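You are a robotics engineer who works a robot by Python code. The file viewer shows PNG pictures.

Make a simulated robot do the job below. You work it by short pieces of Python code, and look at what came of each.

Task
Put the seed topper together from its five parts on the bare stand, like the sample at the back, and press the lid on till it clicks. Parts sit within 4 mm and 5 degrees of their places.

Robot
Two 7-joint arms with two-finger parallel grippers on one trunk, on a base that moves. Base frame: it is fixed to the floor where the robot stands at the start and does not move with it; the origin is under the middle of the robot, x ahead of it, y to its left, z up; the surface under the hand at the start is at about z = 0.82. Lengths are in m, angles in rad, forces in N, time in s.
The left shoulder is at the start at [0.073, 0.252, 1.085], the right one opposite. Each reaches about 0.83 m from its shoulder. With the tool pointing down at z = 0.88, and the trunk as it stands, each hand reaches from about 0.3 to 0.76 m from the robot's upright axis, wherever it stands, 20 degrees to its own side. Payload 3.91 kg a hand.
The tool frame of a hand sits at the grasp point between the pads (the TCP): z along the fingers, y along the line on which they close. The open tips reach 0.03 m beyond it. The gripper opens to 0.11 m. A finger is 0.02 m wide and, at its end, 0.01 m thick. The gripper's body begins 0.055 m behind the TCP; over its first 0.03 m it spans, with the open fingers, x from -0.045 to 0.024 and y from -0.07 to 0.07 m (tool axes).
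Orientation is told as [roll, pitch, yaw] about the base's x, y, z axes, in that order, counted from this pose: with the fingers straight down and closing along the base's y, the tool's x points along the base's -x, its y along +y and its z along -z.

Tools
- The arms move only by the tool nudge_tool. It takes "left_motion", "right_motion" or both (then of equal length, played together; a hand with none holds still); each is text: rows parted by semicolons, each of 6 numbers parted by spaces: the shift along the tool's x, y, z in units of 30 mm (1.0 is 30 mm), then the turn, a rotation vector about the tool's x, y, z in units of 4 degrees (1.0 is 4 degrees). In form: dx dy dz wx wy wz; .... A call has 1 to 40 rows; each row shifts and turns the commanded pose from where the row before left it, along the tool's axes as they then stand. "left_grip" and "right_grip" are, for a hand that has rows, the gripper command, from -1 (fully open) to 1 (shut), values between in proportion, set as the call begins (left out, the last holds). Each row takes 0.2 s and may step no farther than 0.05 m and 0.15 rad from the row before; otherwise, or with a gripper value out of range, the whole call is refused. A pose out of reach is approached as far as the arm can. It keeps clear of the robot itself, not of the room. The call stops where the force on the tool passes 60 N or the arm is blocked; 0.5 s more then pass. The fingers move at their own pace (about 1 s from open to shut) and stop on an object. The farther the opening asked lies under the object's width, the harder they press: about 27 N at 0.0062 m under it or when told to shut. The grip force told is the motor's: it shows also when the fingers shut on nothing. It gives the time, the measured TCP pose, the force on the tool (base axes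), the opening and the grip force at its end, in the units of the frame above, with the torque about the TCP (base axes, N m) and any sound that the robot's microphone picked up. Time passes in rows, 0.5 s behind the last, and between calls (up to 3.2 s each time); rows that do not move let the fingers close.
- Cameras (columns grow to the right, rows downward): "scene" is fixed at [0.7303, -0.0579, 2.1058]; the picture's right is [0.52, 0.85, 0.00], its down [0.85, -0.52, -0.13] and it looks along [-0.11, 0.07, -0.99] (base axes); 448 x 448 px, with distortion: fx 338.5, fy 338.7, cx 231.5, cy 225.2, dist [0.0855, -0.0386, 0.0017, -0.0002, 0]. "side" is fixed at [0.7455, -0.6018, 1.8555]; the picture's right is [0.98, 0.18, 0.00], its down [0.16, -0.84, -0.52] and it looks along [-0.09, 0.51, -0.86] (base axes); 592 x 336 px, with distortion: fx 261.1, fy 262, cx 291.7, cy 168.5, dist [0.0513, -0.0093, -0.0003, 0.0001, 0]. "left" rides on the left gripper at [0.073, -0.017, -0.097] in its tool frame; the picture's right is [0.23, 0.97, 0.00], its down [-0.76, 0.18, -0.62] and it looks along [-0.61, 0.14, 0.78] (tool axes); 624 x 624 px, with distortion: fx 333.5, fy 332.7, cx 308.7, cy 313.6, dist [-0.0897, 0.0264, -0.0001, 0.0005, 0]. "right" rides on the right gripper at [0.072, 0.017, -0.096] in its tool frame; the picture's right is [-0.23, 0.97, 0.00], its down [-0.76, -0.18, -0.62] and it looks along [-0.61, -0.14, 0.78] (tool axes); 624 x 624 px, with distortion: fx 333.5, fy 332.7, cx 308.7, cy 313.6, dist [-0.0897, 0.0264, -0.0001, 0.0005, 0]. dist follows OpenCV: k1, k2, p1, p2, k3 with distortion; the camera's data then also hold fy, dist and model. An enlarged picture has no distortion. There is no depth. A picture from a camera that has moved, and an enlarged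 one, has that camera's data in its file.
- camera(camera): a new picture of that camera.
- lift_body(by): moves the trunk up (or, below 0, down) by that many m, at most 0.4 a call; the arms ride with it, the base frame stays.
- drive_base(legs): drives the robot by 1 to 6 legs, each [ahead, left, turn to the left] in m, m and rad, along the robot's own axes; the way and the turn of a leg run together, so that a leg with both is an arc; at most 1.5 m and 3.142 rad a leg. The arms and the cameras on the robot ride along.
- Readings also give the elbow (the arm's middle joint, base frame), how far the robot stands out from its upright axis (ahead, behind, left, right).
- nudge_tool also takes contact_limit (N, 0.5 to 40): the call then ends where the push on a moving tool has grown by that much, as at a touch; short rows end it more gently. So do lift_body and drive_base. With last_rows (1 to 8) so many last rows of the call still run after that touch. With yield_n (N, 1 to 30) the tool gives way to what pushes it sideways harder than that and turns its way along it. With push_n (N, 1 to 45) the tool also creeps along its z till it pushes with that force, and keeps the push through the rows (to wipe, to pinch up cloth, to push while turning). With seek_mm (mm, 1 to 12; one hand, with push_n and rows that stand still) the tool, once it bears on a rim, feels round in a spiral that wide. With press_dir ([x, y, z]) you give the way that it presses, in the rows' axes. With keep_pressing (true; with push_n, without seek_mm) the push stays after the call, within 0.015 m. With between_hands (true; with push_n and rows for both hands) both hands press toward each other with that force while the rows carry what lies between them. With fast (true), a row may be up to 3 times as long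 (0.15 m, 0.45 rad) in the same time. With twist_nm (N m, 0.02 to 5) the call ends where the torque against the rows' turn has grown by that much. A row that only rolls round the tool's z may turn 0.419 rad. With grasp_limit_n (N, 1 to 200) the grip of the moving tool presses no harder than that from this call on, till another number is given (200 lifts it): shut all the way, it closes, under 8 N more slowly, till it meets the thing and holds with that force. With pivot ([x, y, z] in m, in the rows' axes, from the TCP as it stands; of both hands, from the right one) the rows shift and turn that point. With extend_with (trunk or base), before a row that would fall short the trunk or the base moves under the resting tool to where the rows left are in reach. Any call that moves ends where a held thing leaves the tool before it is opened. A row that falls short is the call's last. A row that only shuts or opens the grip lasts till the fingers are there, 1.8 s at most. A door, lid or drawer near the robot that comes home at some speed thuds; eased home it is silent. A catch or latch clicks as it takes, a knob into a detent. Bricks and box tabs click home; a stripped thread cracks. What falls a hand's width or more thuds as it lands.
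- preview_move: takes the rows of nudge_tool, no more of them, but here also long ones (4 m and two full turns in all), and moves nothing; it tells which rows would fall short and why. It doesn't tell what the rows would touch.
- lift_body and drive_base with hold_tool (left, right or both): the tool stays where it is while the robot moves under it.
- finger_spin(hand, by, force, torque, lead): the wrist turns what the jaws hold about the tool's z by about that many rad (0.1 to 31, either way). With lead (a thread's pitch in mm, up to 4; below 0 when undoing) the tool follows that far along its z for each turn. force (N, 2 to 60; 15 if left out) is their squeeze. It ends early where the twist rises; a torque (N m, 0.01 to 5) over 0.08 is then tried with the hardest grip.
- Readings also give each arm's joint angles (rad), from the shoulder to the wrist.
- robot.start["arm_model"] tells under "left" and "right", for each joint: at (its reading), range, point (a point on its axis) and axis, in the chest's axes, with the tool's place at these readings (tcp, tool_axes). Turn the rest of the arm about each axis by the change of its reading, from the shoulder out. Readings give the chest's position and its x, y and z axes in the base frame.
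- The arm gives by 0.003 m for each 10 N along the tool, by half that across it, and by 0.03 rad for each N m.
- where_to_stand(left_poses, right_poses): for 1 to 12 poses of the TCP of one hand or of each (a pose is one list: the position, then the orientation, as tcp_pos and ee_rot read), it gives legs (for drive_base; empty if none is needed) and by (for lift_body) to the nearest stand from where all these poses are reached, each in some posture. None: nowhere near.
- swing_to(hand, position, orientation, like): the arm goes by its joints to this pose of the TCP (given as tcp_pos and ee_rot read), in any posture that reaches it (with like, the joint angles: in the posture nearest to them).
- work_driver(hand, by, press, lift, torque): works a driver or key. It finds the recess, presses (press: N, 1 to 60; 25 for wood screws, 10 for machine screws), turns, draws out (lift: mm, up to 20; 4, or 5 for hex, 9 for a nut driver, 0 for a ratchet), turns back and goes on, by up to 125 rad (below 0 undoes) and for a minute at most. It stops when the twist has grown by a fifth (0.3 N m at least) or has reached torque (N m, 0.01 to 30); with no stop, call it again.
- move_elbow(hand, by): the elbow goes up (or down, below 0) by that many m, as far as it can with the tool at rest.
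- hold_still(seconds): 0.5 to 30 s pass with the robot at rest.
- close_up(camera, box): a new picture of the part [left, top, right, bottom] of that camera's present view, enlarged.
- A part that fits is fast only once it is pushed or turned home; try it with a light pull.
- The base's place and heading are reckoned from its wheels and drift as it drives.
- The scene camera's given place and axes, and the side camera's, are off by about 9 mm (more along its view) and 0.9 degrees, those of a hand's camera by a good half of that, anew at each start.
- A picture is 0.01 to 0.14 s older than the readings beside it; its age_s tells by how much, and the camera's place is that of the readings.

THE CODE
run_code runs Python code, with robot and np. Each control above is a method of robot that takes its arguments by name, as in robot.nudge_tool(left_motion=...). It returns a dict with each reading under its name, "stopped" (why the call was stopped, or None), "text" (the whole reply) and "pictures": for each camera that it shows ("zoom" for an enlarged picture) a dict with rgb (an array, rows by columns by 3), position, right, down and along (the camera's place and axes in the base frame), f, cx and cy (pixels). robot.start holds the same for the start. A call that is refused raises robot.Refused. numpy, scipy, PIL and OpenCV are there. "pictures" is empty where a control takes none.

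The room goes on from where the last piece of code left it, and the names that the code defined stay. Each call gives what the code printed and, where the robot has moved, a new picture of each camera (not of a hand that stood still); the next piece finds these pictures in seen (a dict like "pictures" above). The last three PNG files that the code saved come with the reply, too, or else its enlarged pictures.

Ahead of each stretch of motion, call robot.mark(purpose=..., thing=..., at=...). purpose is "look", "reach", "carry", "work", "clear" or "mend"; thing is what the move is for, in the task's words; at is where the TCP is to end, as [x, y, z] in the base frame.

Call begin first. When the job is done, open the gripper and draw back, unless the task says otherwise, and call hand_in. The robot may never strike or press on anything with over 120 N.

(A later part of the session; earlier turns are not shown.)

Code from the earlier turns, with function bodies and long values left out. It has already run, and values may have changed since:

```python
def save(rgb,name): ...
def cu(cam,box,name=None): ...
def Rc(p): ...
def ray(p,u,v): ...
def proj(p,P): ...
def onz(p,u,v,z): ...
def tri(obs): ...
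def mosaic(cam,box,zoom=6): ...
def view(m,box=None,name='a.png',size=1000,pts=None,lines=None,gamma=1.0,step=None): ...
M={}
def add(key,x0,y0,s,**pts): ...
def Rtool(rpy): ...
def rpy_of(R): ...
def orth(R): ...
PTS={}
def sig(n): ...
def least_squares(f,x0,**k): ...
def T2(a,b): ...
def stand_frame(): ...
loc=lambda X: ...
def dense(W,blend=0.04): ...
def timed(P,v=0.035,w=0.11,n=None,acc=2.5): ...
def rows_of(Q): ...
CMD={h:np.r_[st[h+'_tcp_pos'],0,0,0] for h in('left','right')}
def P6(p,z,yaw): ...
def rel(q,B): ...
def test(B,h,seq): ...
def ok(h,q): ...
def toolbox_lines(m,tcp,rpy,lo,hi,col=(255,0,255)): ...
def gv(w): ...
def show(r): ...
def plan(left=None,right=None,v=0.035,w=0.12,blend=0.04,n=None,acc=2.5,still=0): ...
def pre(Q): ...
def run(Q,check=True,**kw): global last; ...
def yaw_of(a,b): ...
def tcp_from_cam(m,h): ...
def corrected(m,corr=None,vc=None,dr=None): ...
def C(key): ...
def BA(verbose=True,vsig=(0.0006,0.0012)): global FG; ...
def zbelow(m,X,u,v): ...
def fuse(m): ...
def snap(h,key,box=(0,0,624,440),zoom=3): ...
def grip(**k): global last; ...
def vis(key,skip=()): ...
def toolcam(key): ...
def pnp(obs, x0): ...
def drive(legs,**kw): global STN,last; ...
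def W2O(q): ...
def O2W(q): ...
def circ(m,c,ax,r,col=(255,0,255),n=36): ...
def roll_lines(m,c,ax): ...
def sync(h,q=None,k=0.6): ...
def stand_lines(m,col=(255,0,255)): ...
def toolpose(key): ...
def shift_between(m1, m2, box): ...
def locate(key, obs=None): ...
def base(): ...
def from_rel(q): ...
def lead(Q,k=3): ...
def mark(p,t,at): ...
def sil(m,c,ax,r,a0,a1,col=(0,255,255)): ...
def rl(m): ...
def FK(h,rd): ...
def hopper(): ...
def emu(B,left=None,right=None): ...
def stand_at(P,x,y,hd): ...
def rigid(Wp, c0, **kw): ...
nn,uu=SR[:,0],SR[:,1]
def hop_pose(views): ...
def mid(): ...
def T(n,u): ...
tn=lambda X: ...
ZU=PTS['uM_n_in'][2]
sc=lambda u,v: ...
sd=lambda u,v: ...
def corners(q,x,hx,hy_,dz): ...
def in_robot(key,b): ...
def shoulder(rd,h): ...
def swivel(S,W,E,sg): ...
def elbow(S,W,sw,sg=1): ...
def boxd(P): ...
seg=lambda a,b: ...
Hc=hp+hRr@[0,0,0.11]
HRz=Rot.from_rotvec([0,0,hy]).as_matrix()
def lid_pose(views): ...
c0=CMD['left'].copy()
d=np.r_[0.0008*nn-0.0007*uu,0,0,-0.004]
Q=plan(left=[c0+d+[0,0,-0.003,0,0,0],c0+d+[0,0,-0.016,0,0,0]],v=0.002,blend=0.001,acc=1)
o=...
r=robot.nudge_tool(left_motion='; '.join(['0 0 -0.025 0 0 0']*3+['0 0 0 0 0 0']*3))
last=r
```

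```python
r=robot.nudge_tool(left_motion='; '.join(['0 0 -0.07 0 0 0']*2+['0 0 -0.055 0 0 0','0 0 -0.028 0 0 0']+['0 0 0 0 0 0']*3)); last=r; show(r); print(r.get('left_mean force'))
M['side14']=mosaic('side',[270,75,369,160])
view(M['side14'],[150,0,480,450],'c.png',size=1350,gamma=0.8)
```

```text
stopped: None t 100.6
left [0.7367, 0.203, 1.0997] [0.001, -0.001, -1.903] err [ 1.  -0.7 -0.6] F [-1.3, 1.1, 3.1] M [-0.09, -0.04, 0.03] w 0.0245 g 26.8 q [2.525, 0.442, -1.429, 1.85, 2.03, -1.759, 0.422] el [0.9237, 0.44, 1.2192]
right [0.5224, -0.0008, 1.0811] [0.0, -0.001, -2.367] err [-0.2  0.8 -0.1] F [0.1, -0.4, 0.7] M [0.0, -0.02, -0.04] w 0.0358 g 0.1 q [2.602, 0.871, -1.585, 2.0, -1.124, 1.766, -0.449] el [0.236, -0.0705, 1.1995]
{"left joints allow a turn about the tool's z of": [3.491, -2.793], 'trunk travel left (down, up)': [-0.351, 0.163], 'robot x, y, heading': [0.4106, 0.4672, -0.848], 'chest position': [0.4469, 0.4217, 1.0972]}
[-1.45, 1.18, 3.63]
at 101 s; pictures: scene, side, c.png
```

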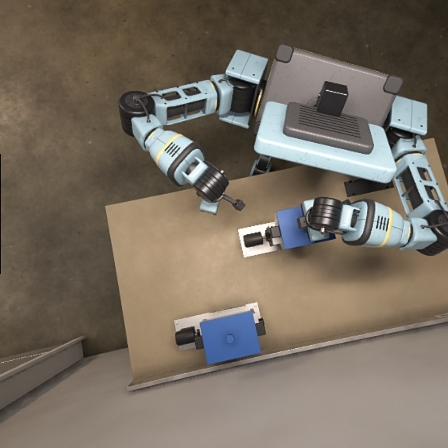

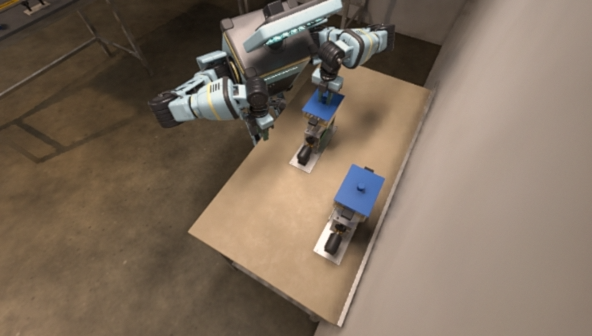

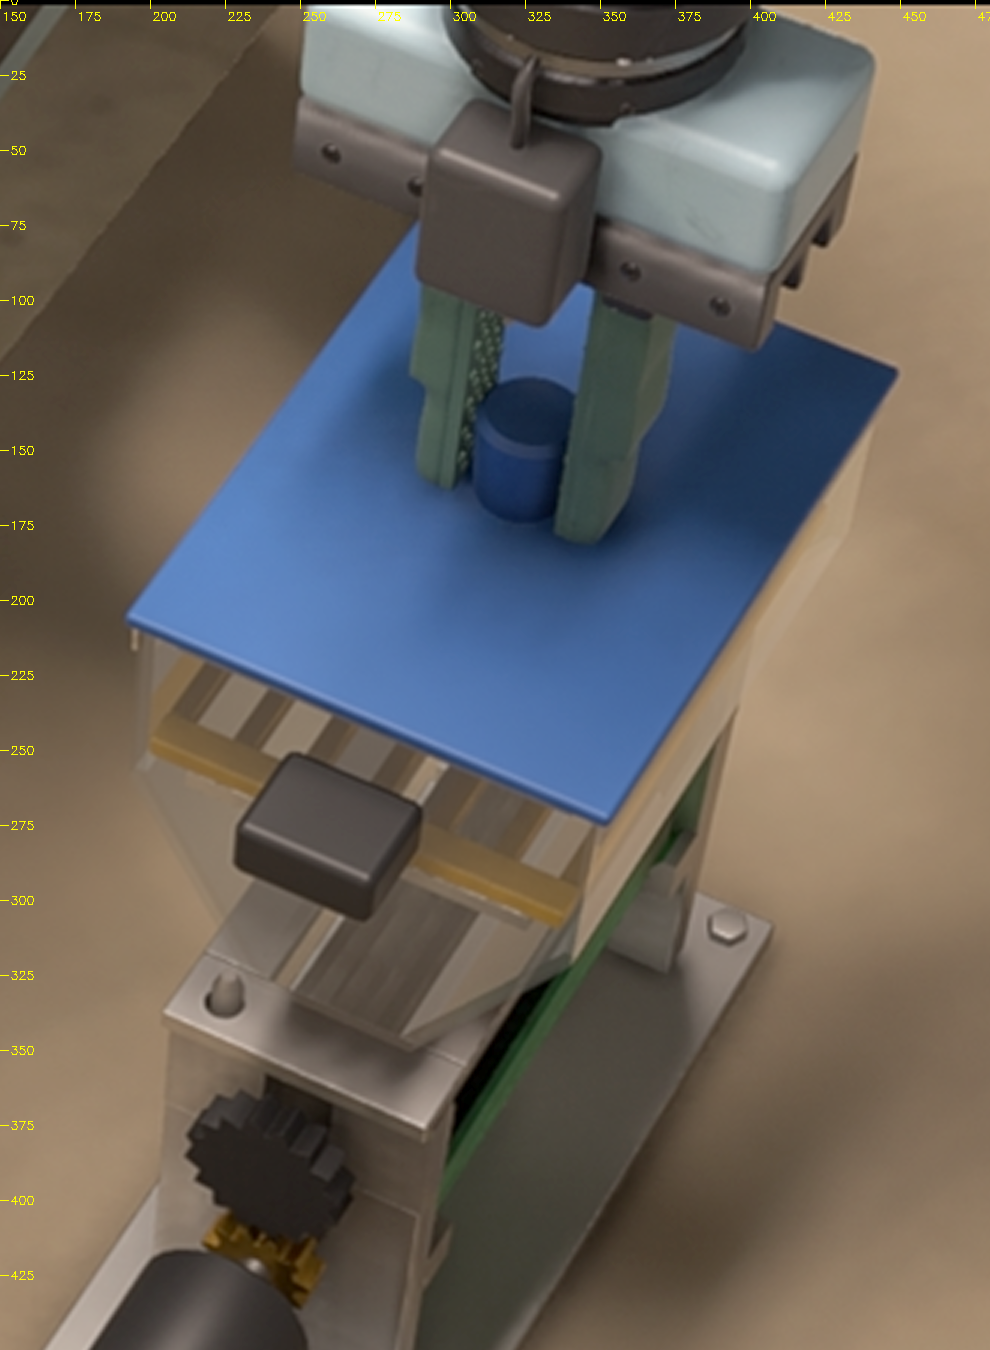

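```python
r=robot.nudge_tool(left_motion='; '.join(['0 0 -0.065 0 0 0','0 0 -0.045 0 0 0']+['0 0 0 0 0 0']*3)); last=r; show(r); print(r.get('left_mean force'))
M['side14']=mosaic('side',[270,75,369,160])
view(M['side14'],[150,0,480,450],'c.png',size=1350,gamma=0.8)
```

```text
stopped: None t 101.7
left [0.7368, 0.2035, 1.101] [0.001, 0.005, -1.902] err [ 1.1 -0.2  0.7] F [-0.2, 1.2, -4.7] M [0.08, -0.05, 0.04] w 0.0245 g 27.1 q [2.527, 0.436, -1.429, 1.845, 2.033, -1.765, 0.422] el [0.9226, 0.4378, 1.2193]
right [0.5236, 0.0003, 1.0822] [0.0, -0.001, -2.367] err [1.  1.9 1. ] F [0.7, 0.5, -1.3] M [0.0, -0.01, -0.04] w 0.0358 g 0.0 q [2.602, 0.871, -1.585, 2.0, -1.124, 1.766, -0.449] el [0.236, -0.0705, 1.1995]
{"left joints allow a turn about the tool's z of": [3.491, -2.793], 'trunk travel left (down, up)': [-0.351, 0.163], 'robot x, y, heading': [0.4106, 0.4672, -0.848], 'chest position': [0.447, 0.4216, 1.0973]}
[0.41, 2.04, -4.39]
at 102 s; pictures: scene, side, c.png
```

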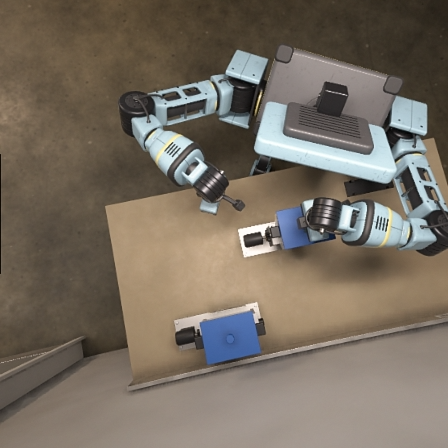

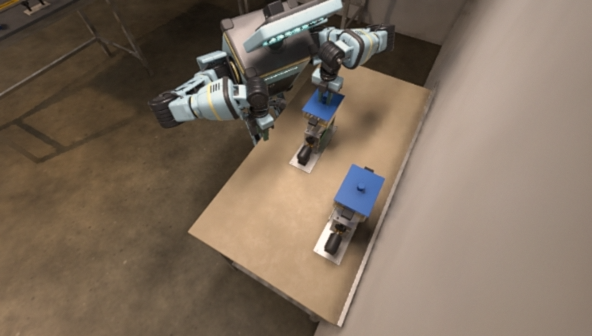

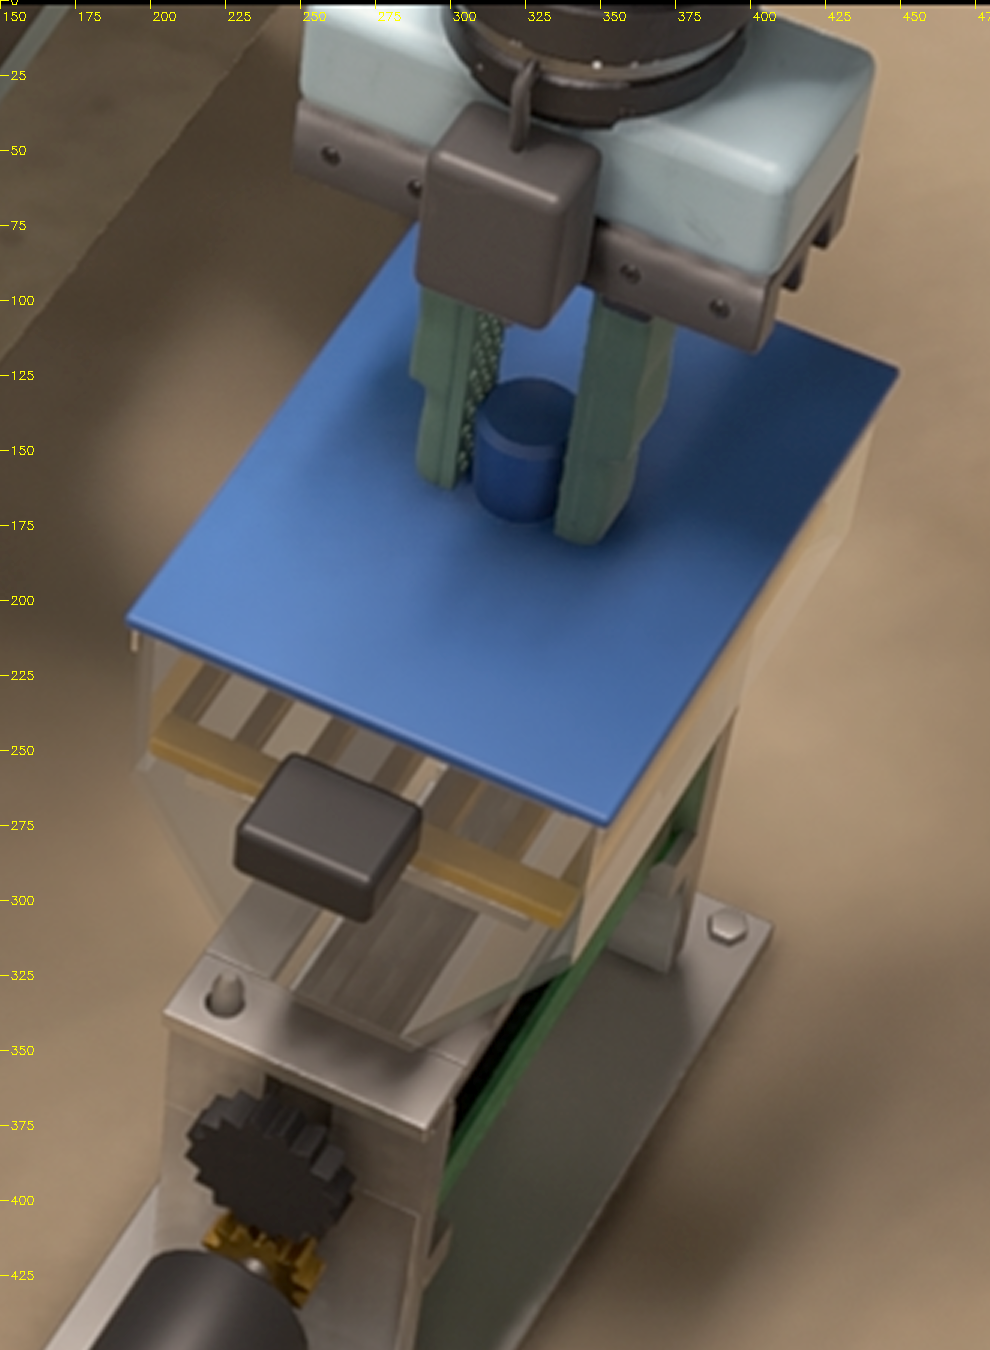

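```python
CMD['left']=np.r_[last['left_tcp_pos'],0,0,last['left_ee_rot'][2]]; c0=CMD['left'].copy()
e=P6(c0[:3]+0.22*uu+0.13*nn,1.11,c0[5]+0.15); print(rel(e,base()))
Q=lead(plan(left=[P6(c0,1.142,c0[5]),P6(c0[:3]+0.09*uu+0.04*nn,1.14,c0[5]+0.05),e],blend=[0,0.018,0.04,0],v=0.03))
mark('clear','blue lid',e)
r=run(Q,left_grip=gv(0.07))
M['scene15']=mosaic('scene',[266,188,341,263]); M['side15']=mosaic('side',[270,75,369,160]); snap('left','left18',box=(0,130,312,440))
view(M['left18'],None,'a.png',size=max(M['left18']['rgb'].shape[:2]),gamma=0.8)
view(M['scene15'],[0,60,450,390],'b.png',size=1350); view(M['side15'],[150,0,480,450],'c.png',size=1350,gamma=0.8)
```

```text
[ 0.4187  0.3257  1.11    0.      0.     -0.904 ]
preview {'left': 16} every row is in reach
stopped: None t 106.6
left [0.932, 0.3669, 1.1101] [-0.002, 0.003, -1.754] err [ 0.2 -1.7  0.1] F [0.2, 0.2, -0.2] M [0.0, 0.0, 0.0] w 0.0694 g 0.1 q [2.566, 1.096, -1.454, 1.936, 1.983, -1.977, 0.03] el [0.963, 0.6432, 1.1682]
right [0.5233, 0.0002, 1.082] [-0.001, -0.002, -2.369] err [0.7 1.8 0.8] F [-0.2, -0.6, 0.0] M [-0.02, -0.01, -0.01] w 0.0358 g 0.0 q [2.602, 0.871, -1.585, 2.0, -1.124, 1.766, -0.449] el [0.2306, -0.0697, 1.1979]
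{"left joints allow a turn about the tool's z of": [2.967, -2.967], 'trunk travel left (down, up)': [-0.351, 0.163], 'robot x, y, heading': [0.4106, 0.4672, -0.848], 'chest position': [0.4467, 0.4215, 1.0969]}
left18 pose [ 0.9317  0.3668  1.1105 -0.0022  0.0024 -1.7543] cam-tcp [-1.1 -0.4  1.3 -0.8 -2.1 -1.1]
at 107 s; pictures: scene, left, side, a.png, b.png, c.png
```

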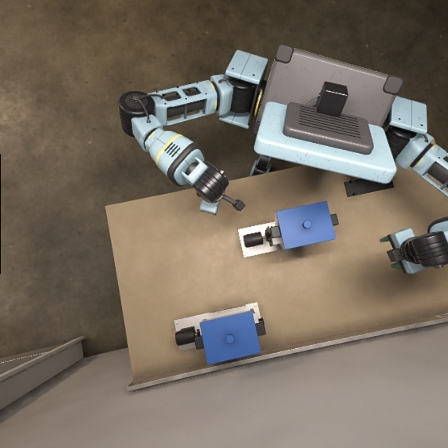

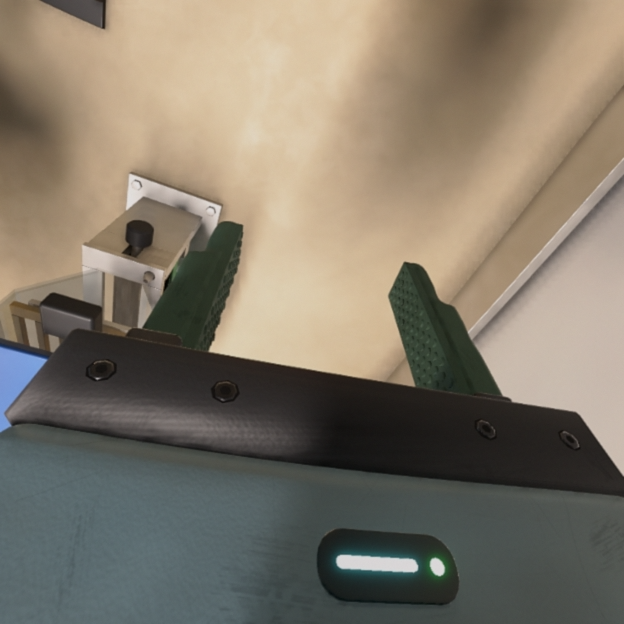

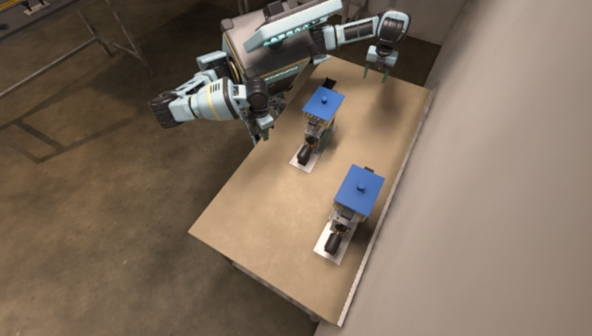

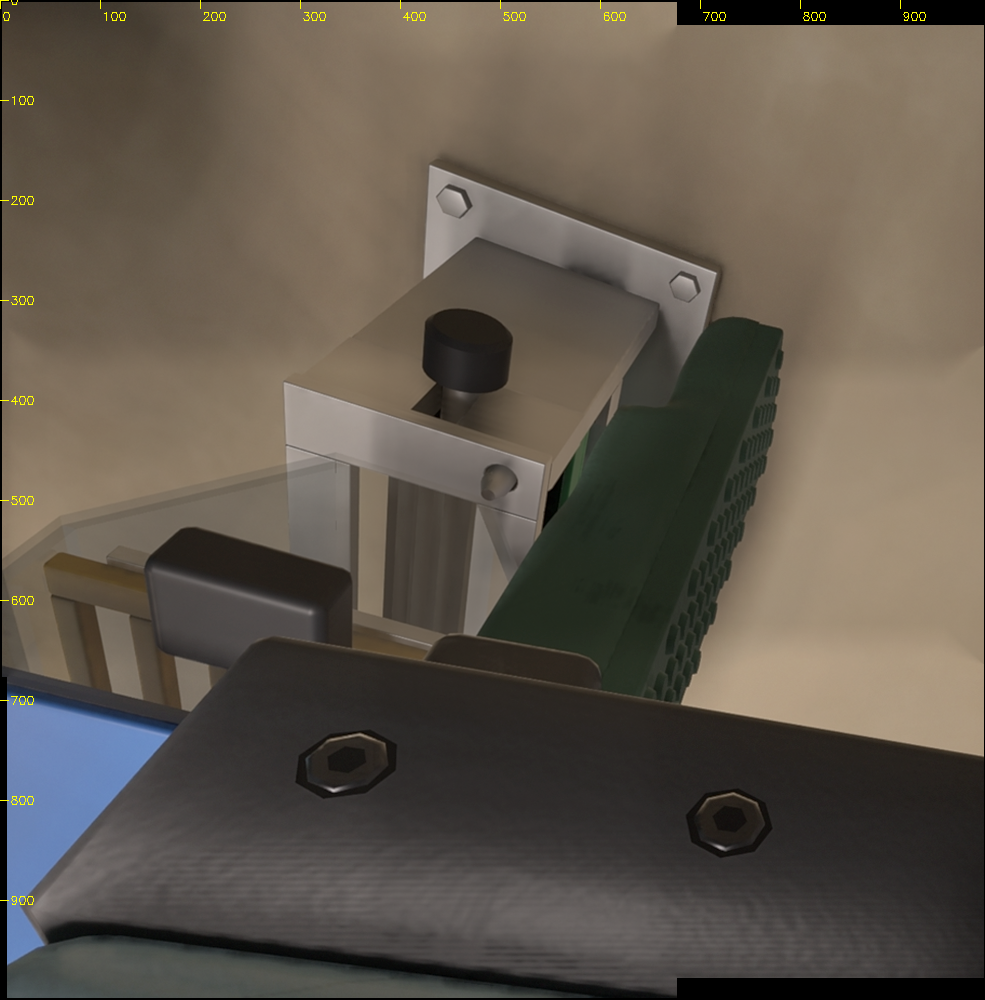

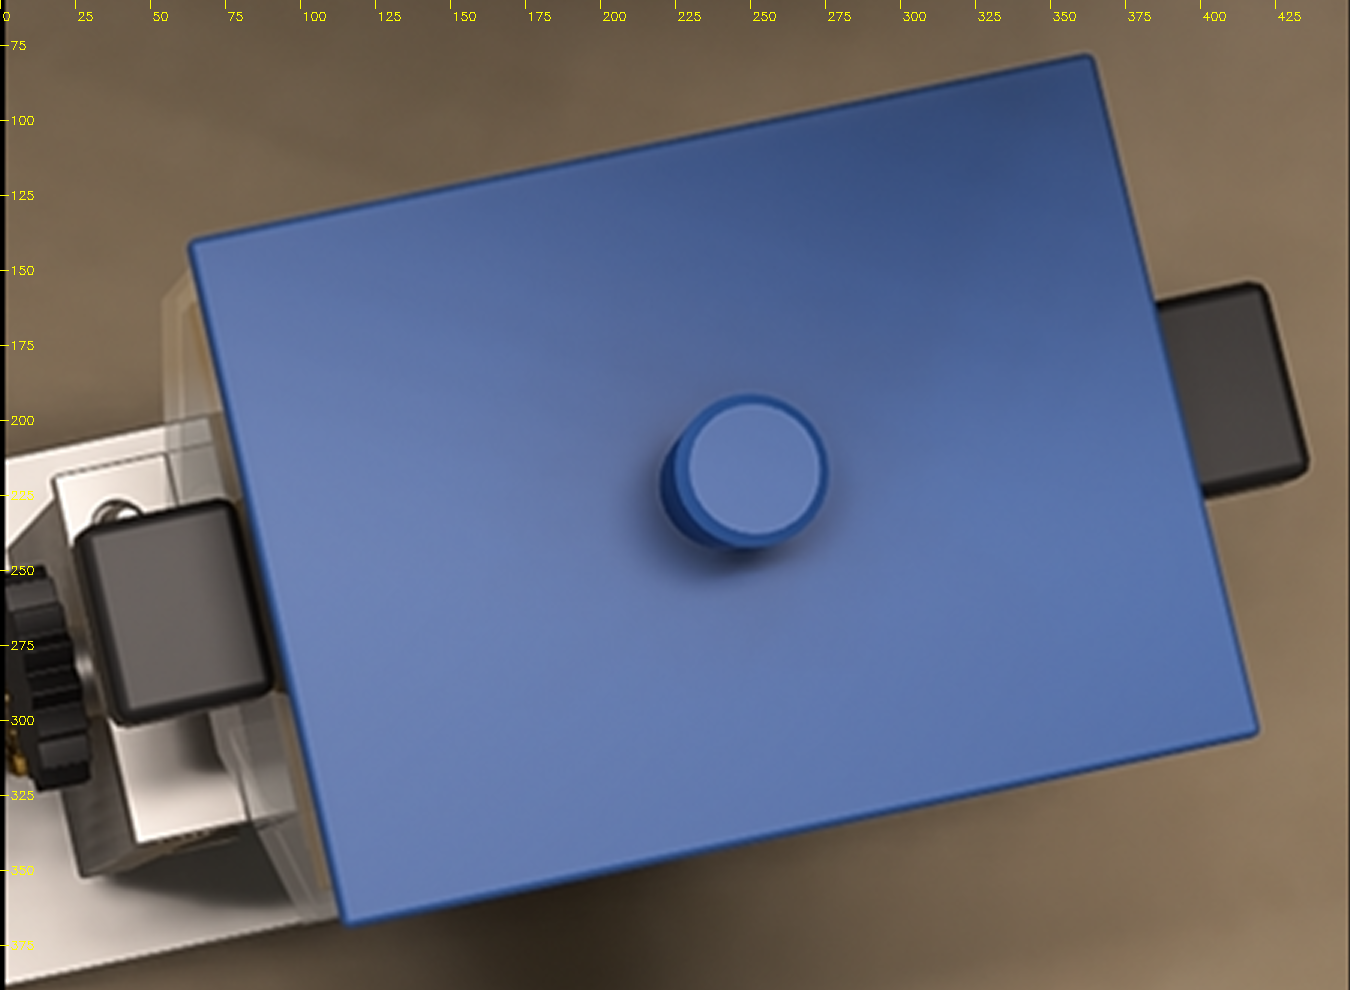

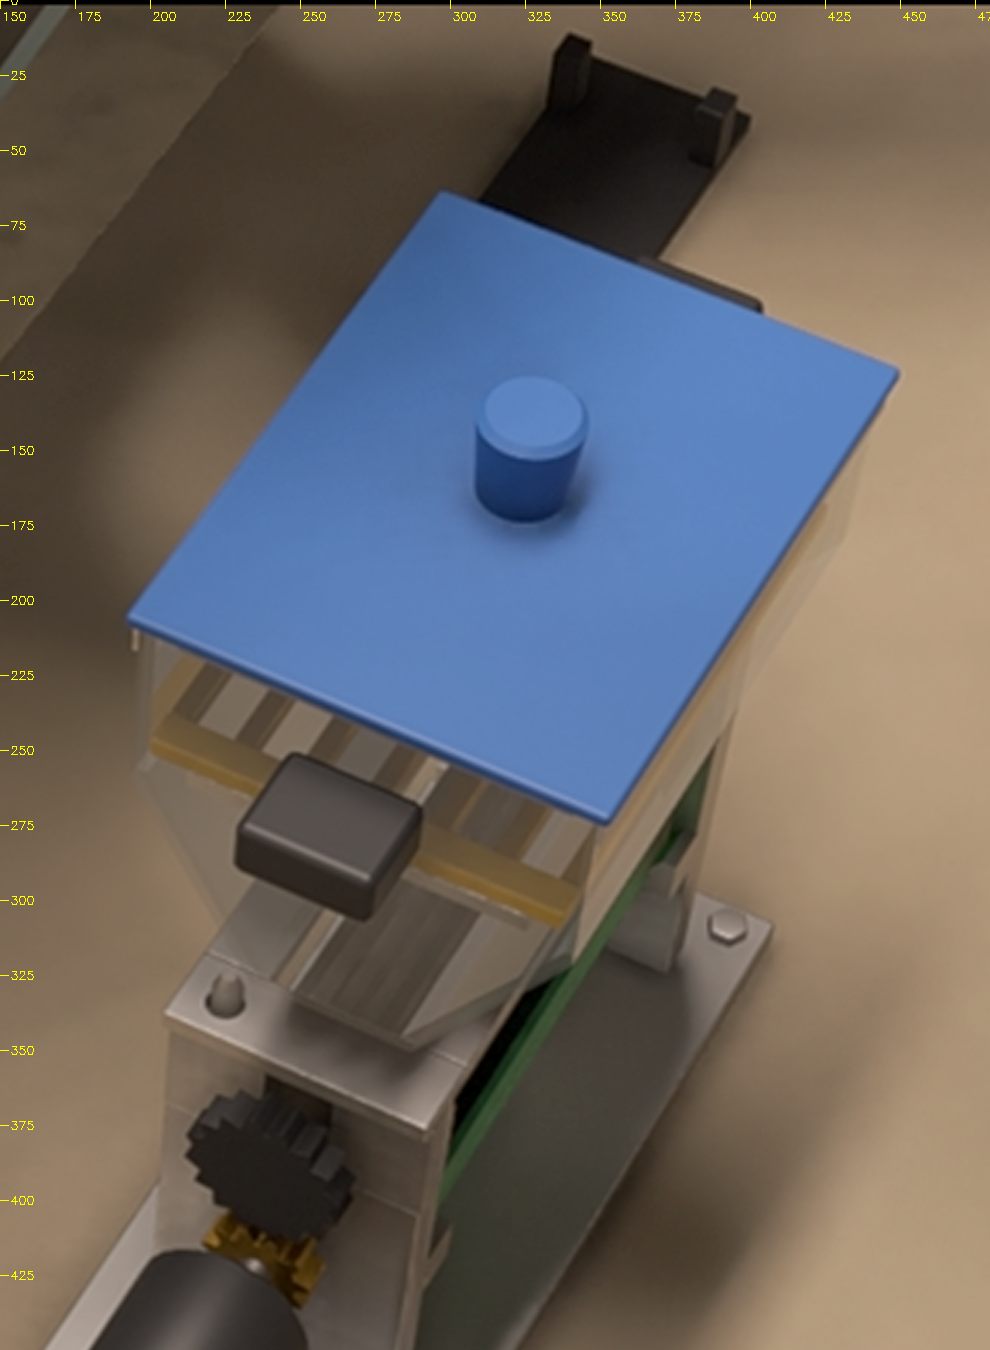

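```python
o,w=lid_pose([(C('scene15'),dict(Mn=sc(187,242),Mf=sc(345,927),Ef=sc(1260,735),En=sc(1092,53),knob=sc(754,469))),(C('side15'),dict(Mn=sd(127,617),Mf=sd(608,821),Ef=sd(900,372),En=sd(441,190),knob=sd(532,411)))])
print('lid vs stand',loc(Hc+HRz@o)*1000,'sample lid z',PTS['sl_Mn'][2])
print('grate knob',loc(onz(C('scene10'),*sc(692,489),ZU+0.066+0.0295))*1000)
print('tray corner dots',[loc(onz(C('scene1'),u/2,v/2,0.8835))*1000 for u,v in((664,324),(693,446))])
print('cradle',loc(onz(C('side15'),*sd(751,116),PTS['cr_Ef'][2]))*1000,loc(PTS['cr_Ef'])*1000)
cu('side',[255,75,415,275],'a.png');
```

```text
res [-0.  -0.8 -0.3  0.5  0.2 -0.1  0.  -0.5 -0.1 -0.  -0.6 -0.3  0.5 -0.
  0.5 -0.3 -0.1  0.4  0.6  0.8] lid off [  0.5575  -0.2038 113.4082] z 1.0669259231258468 rot mrad [-3.8995  0.3936 -1.1098]
lid vs stand [  -0.2224   -0.7338 1066.9259] sample lid z 1.066908101535494
grate knob [  -2.0782   -1.56   1049.0177]
tray corner dots [array([-18.6429,  72.2611, 883.5   ]), array([ 19.4078,  72.1304, 883.5   ])]
cradle [-90.6106 419.6806 823.7317] [-90.5246 419.3489 823.7317]
at 107 s; pictures: a.png
```

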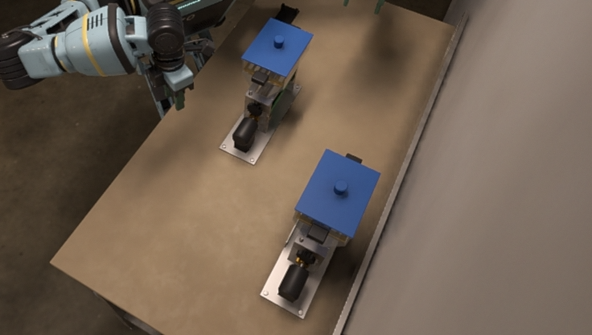

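Request:
hand_in()

```text
Handed in.
```

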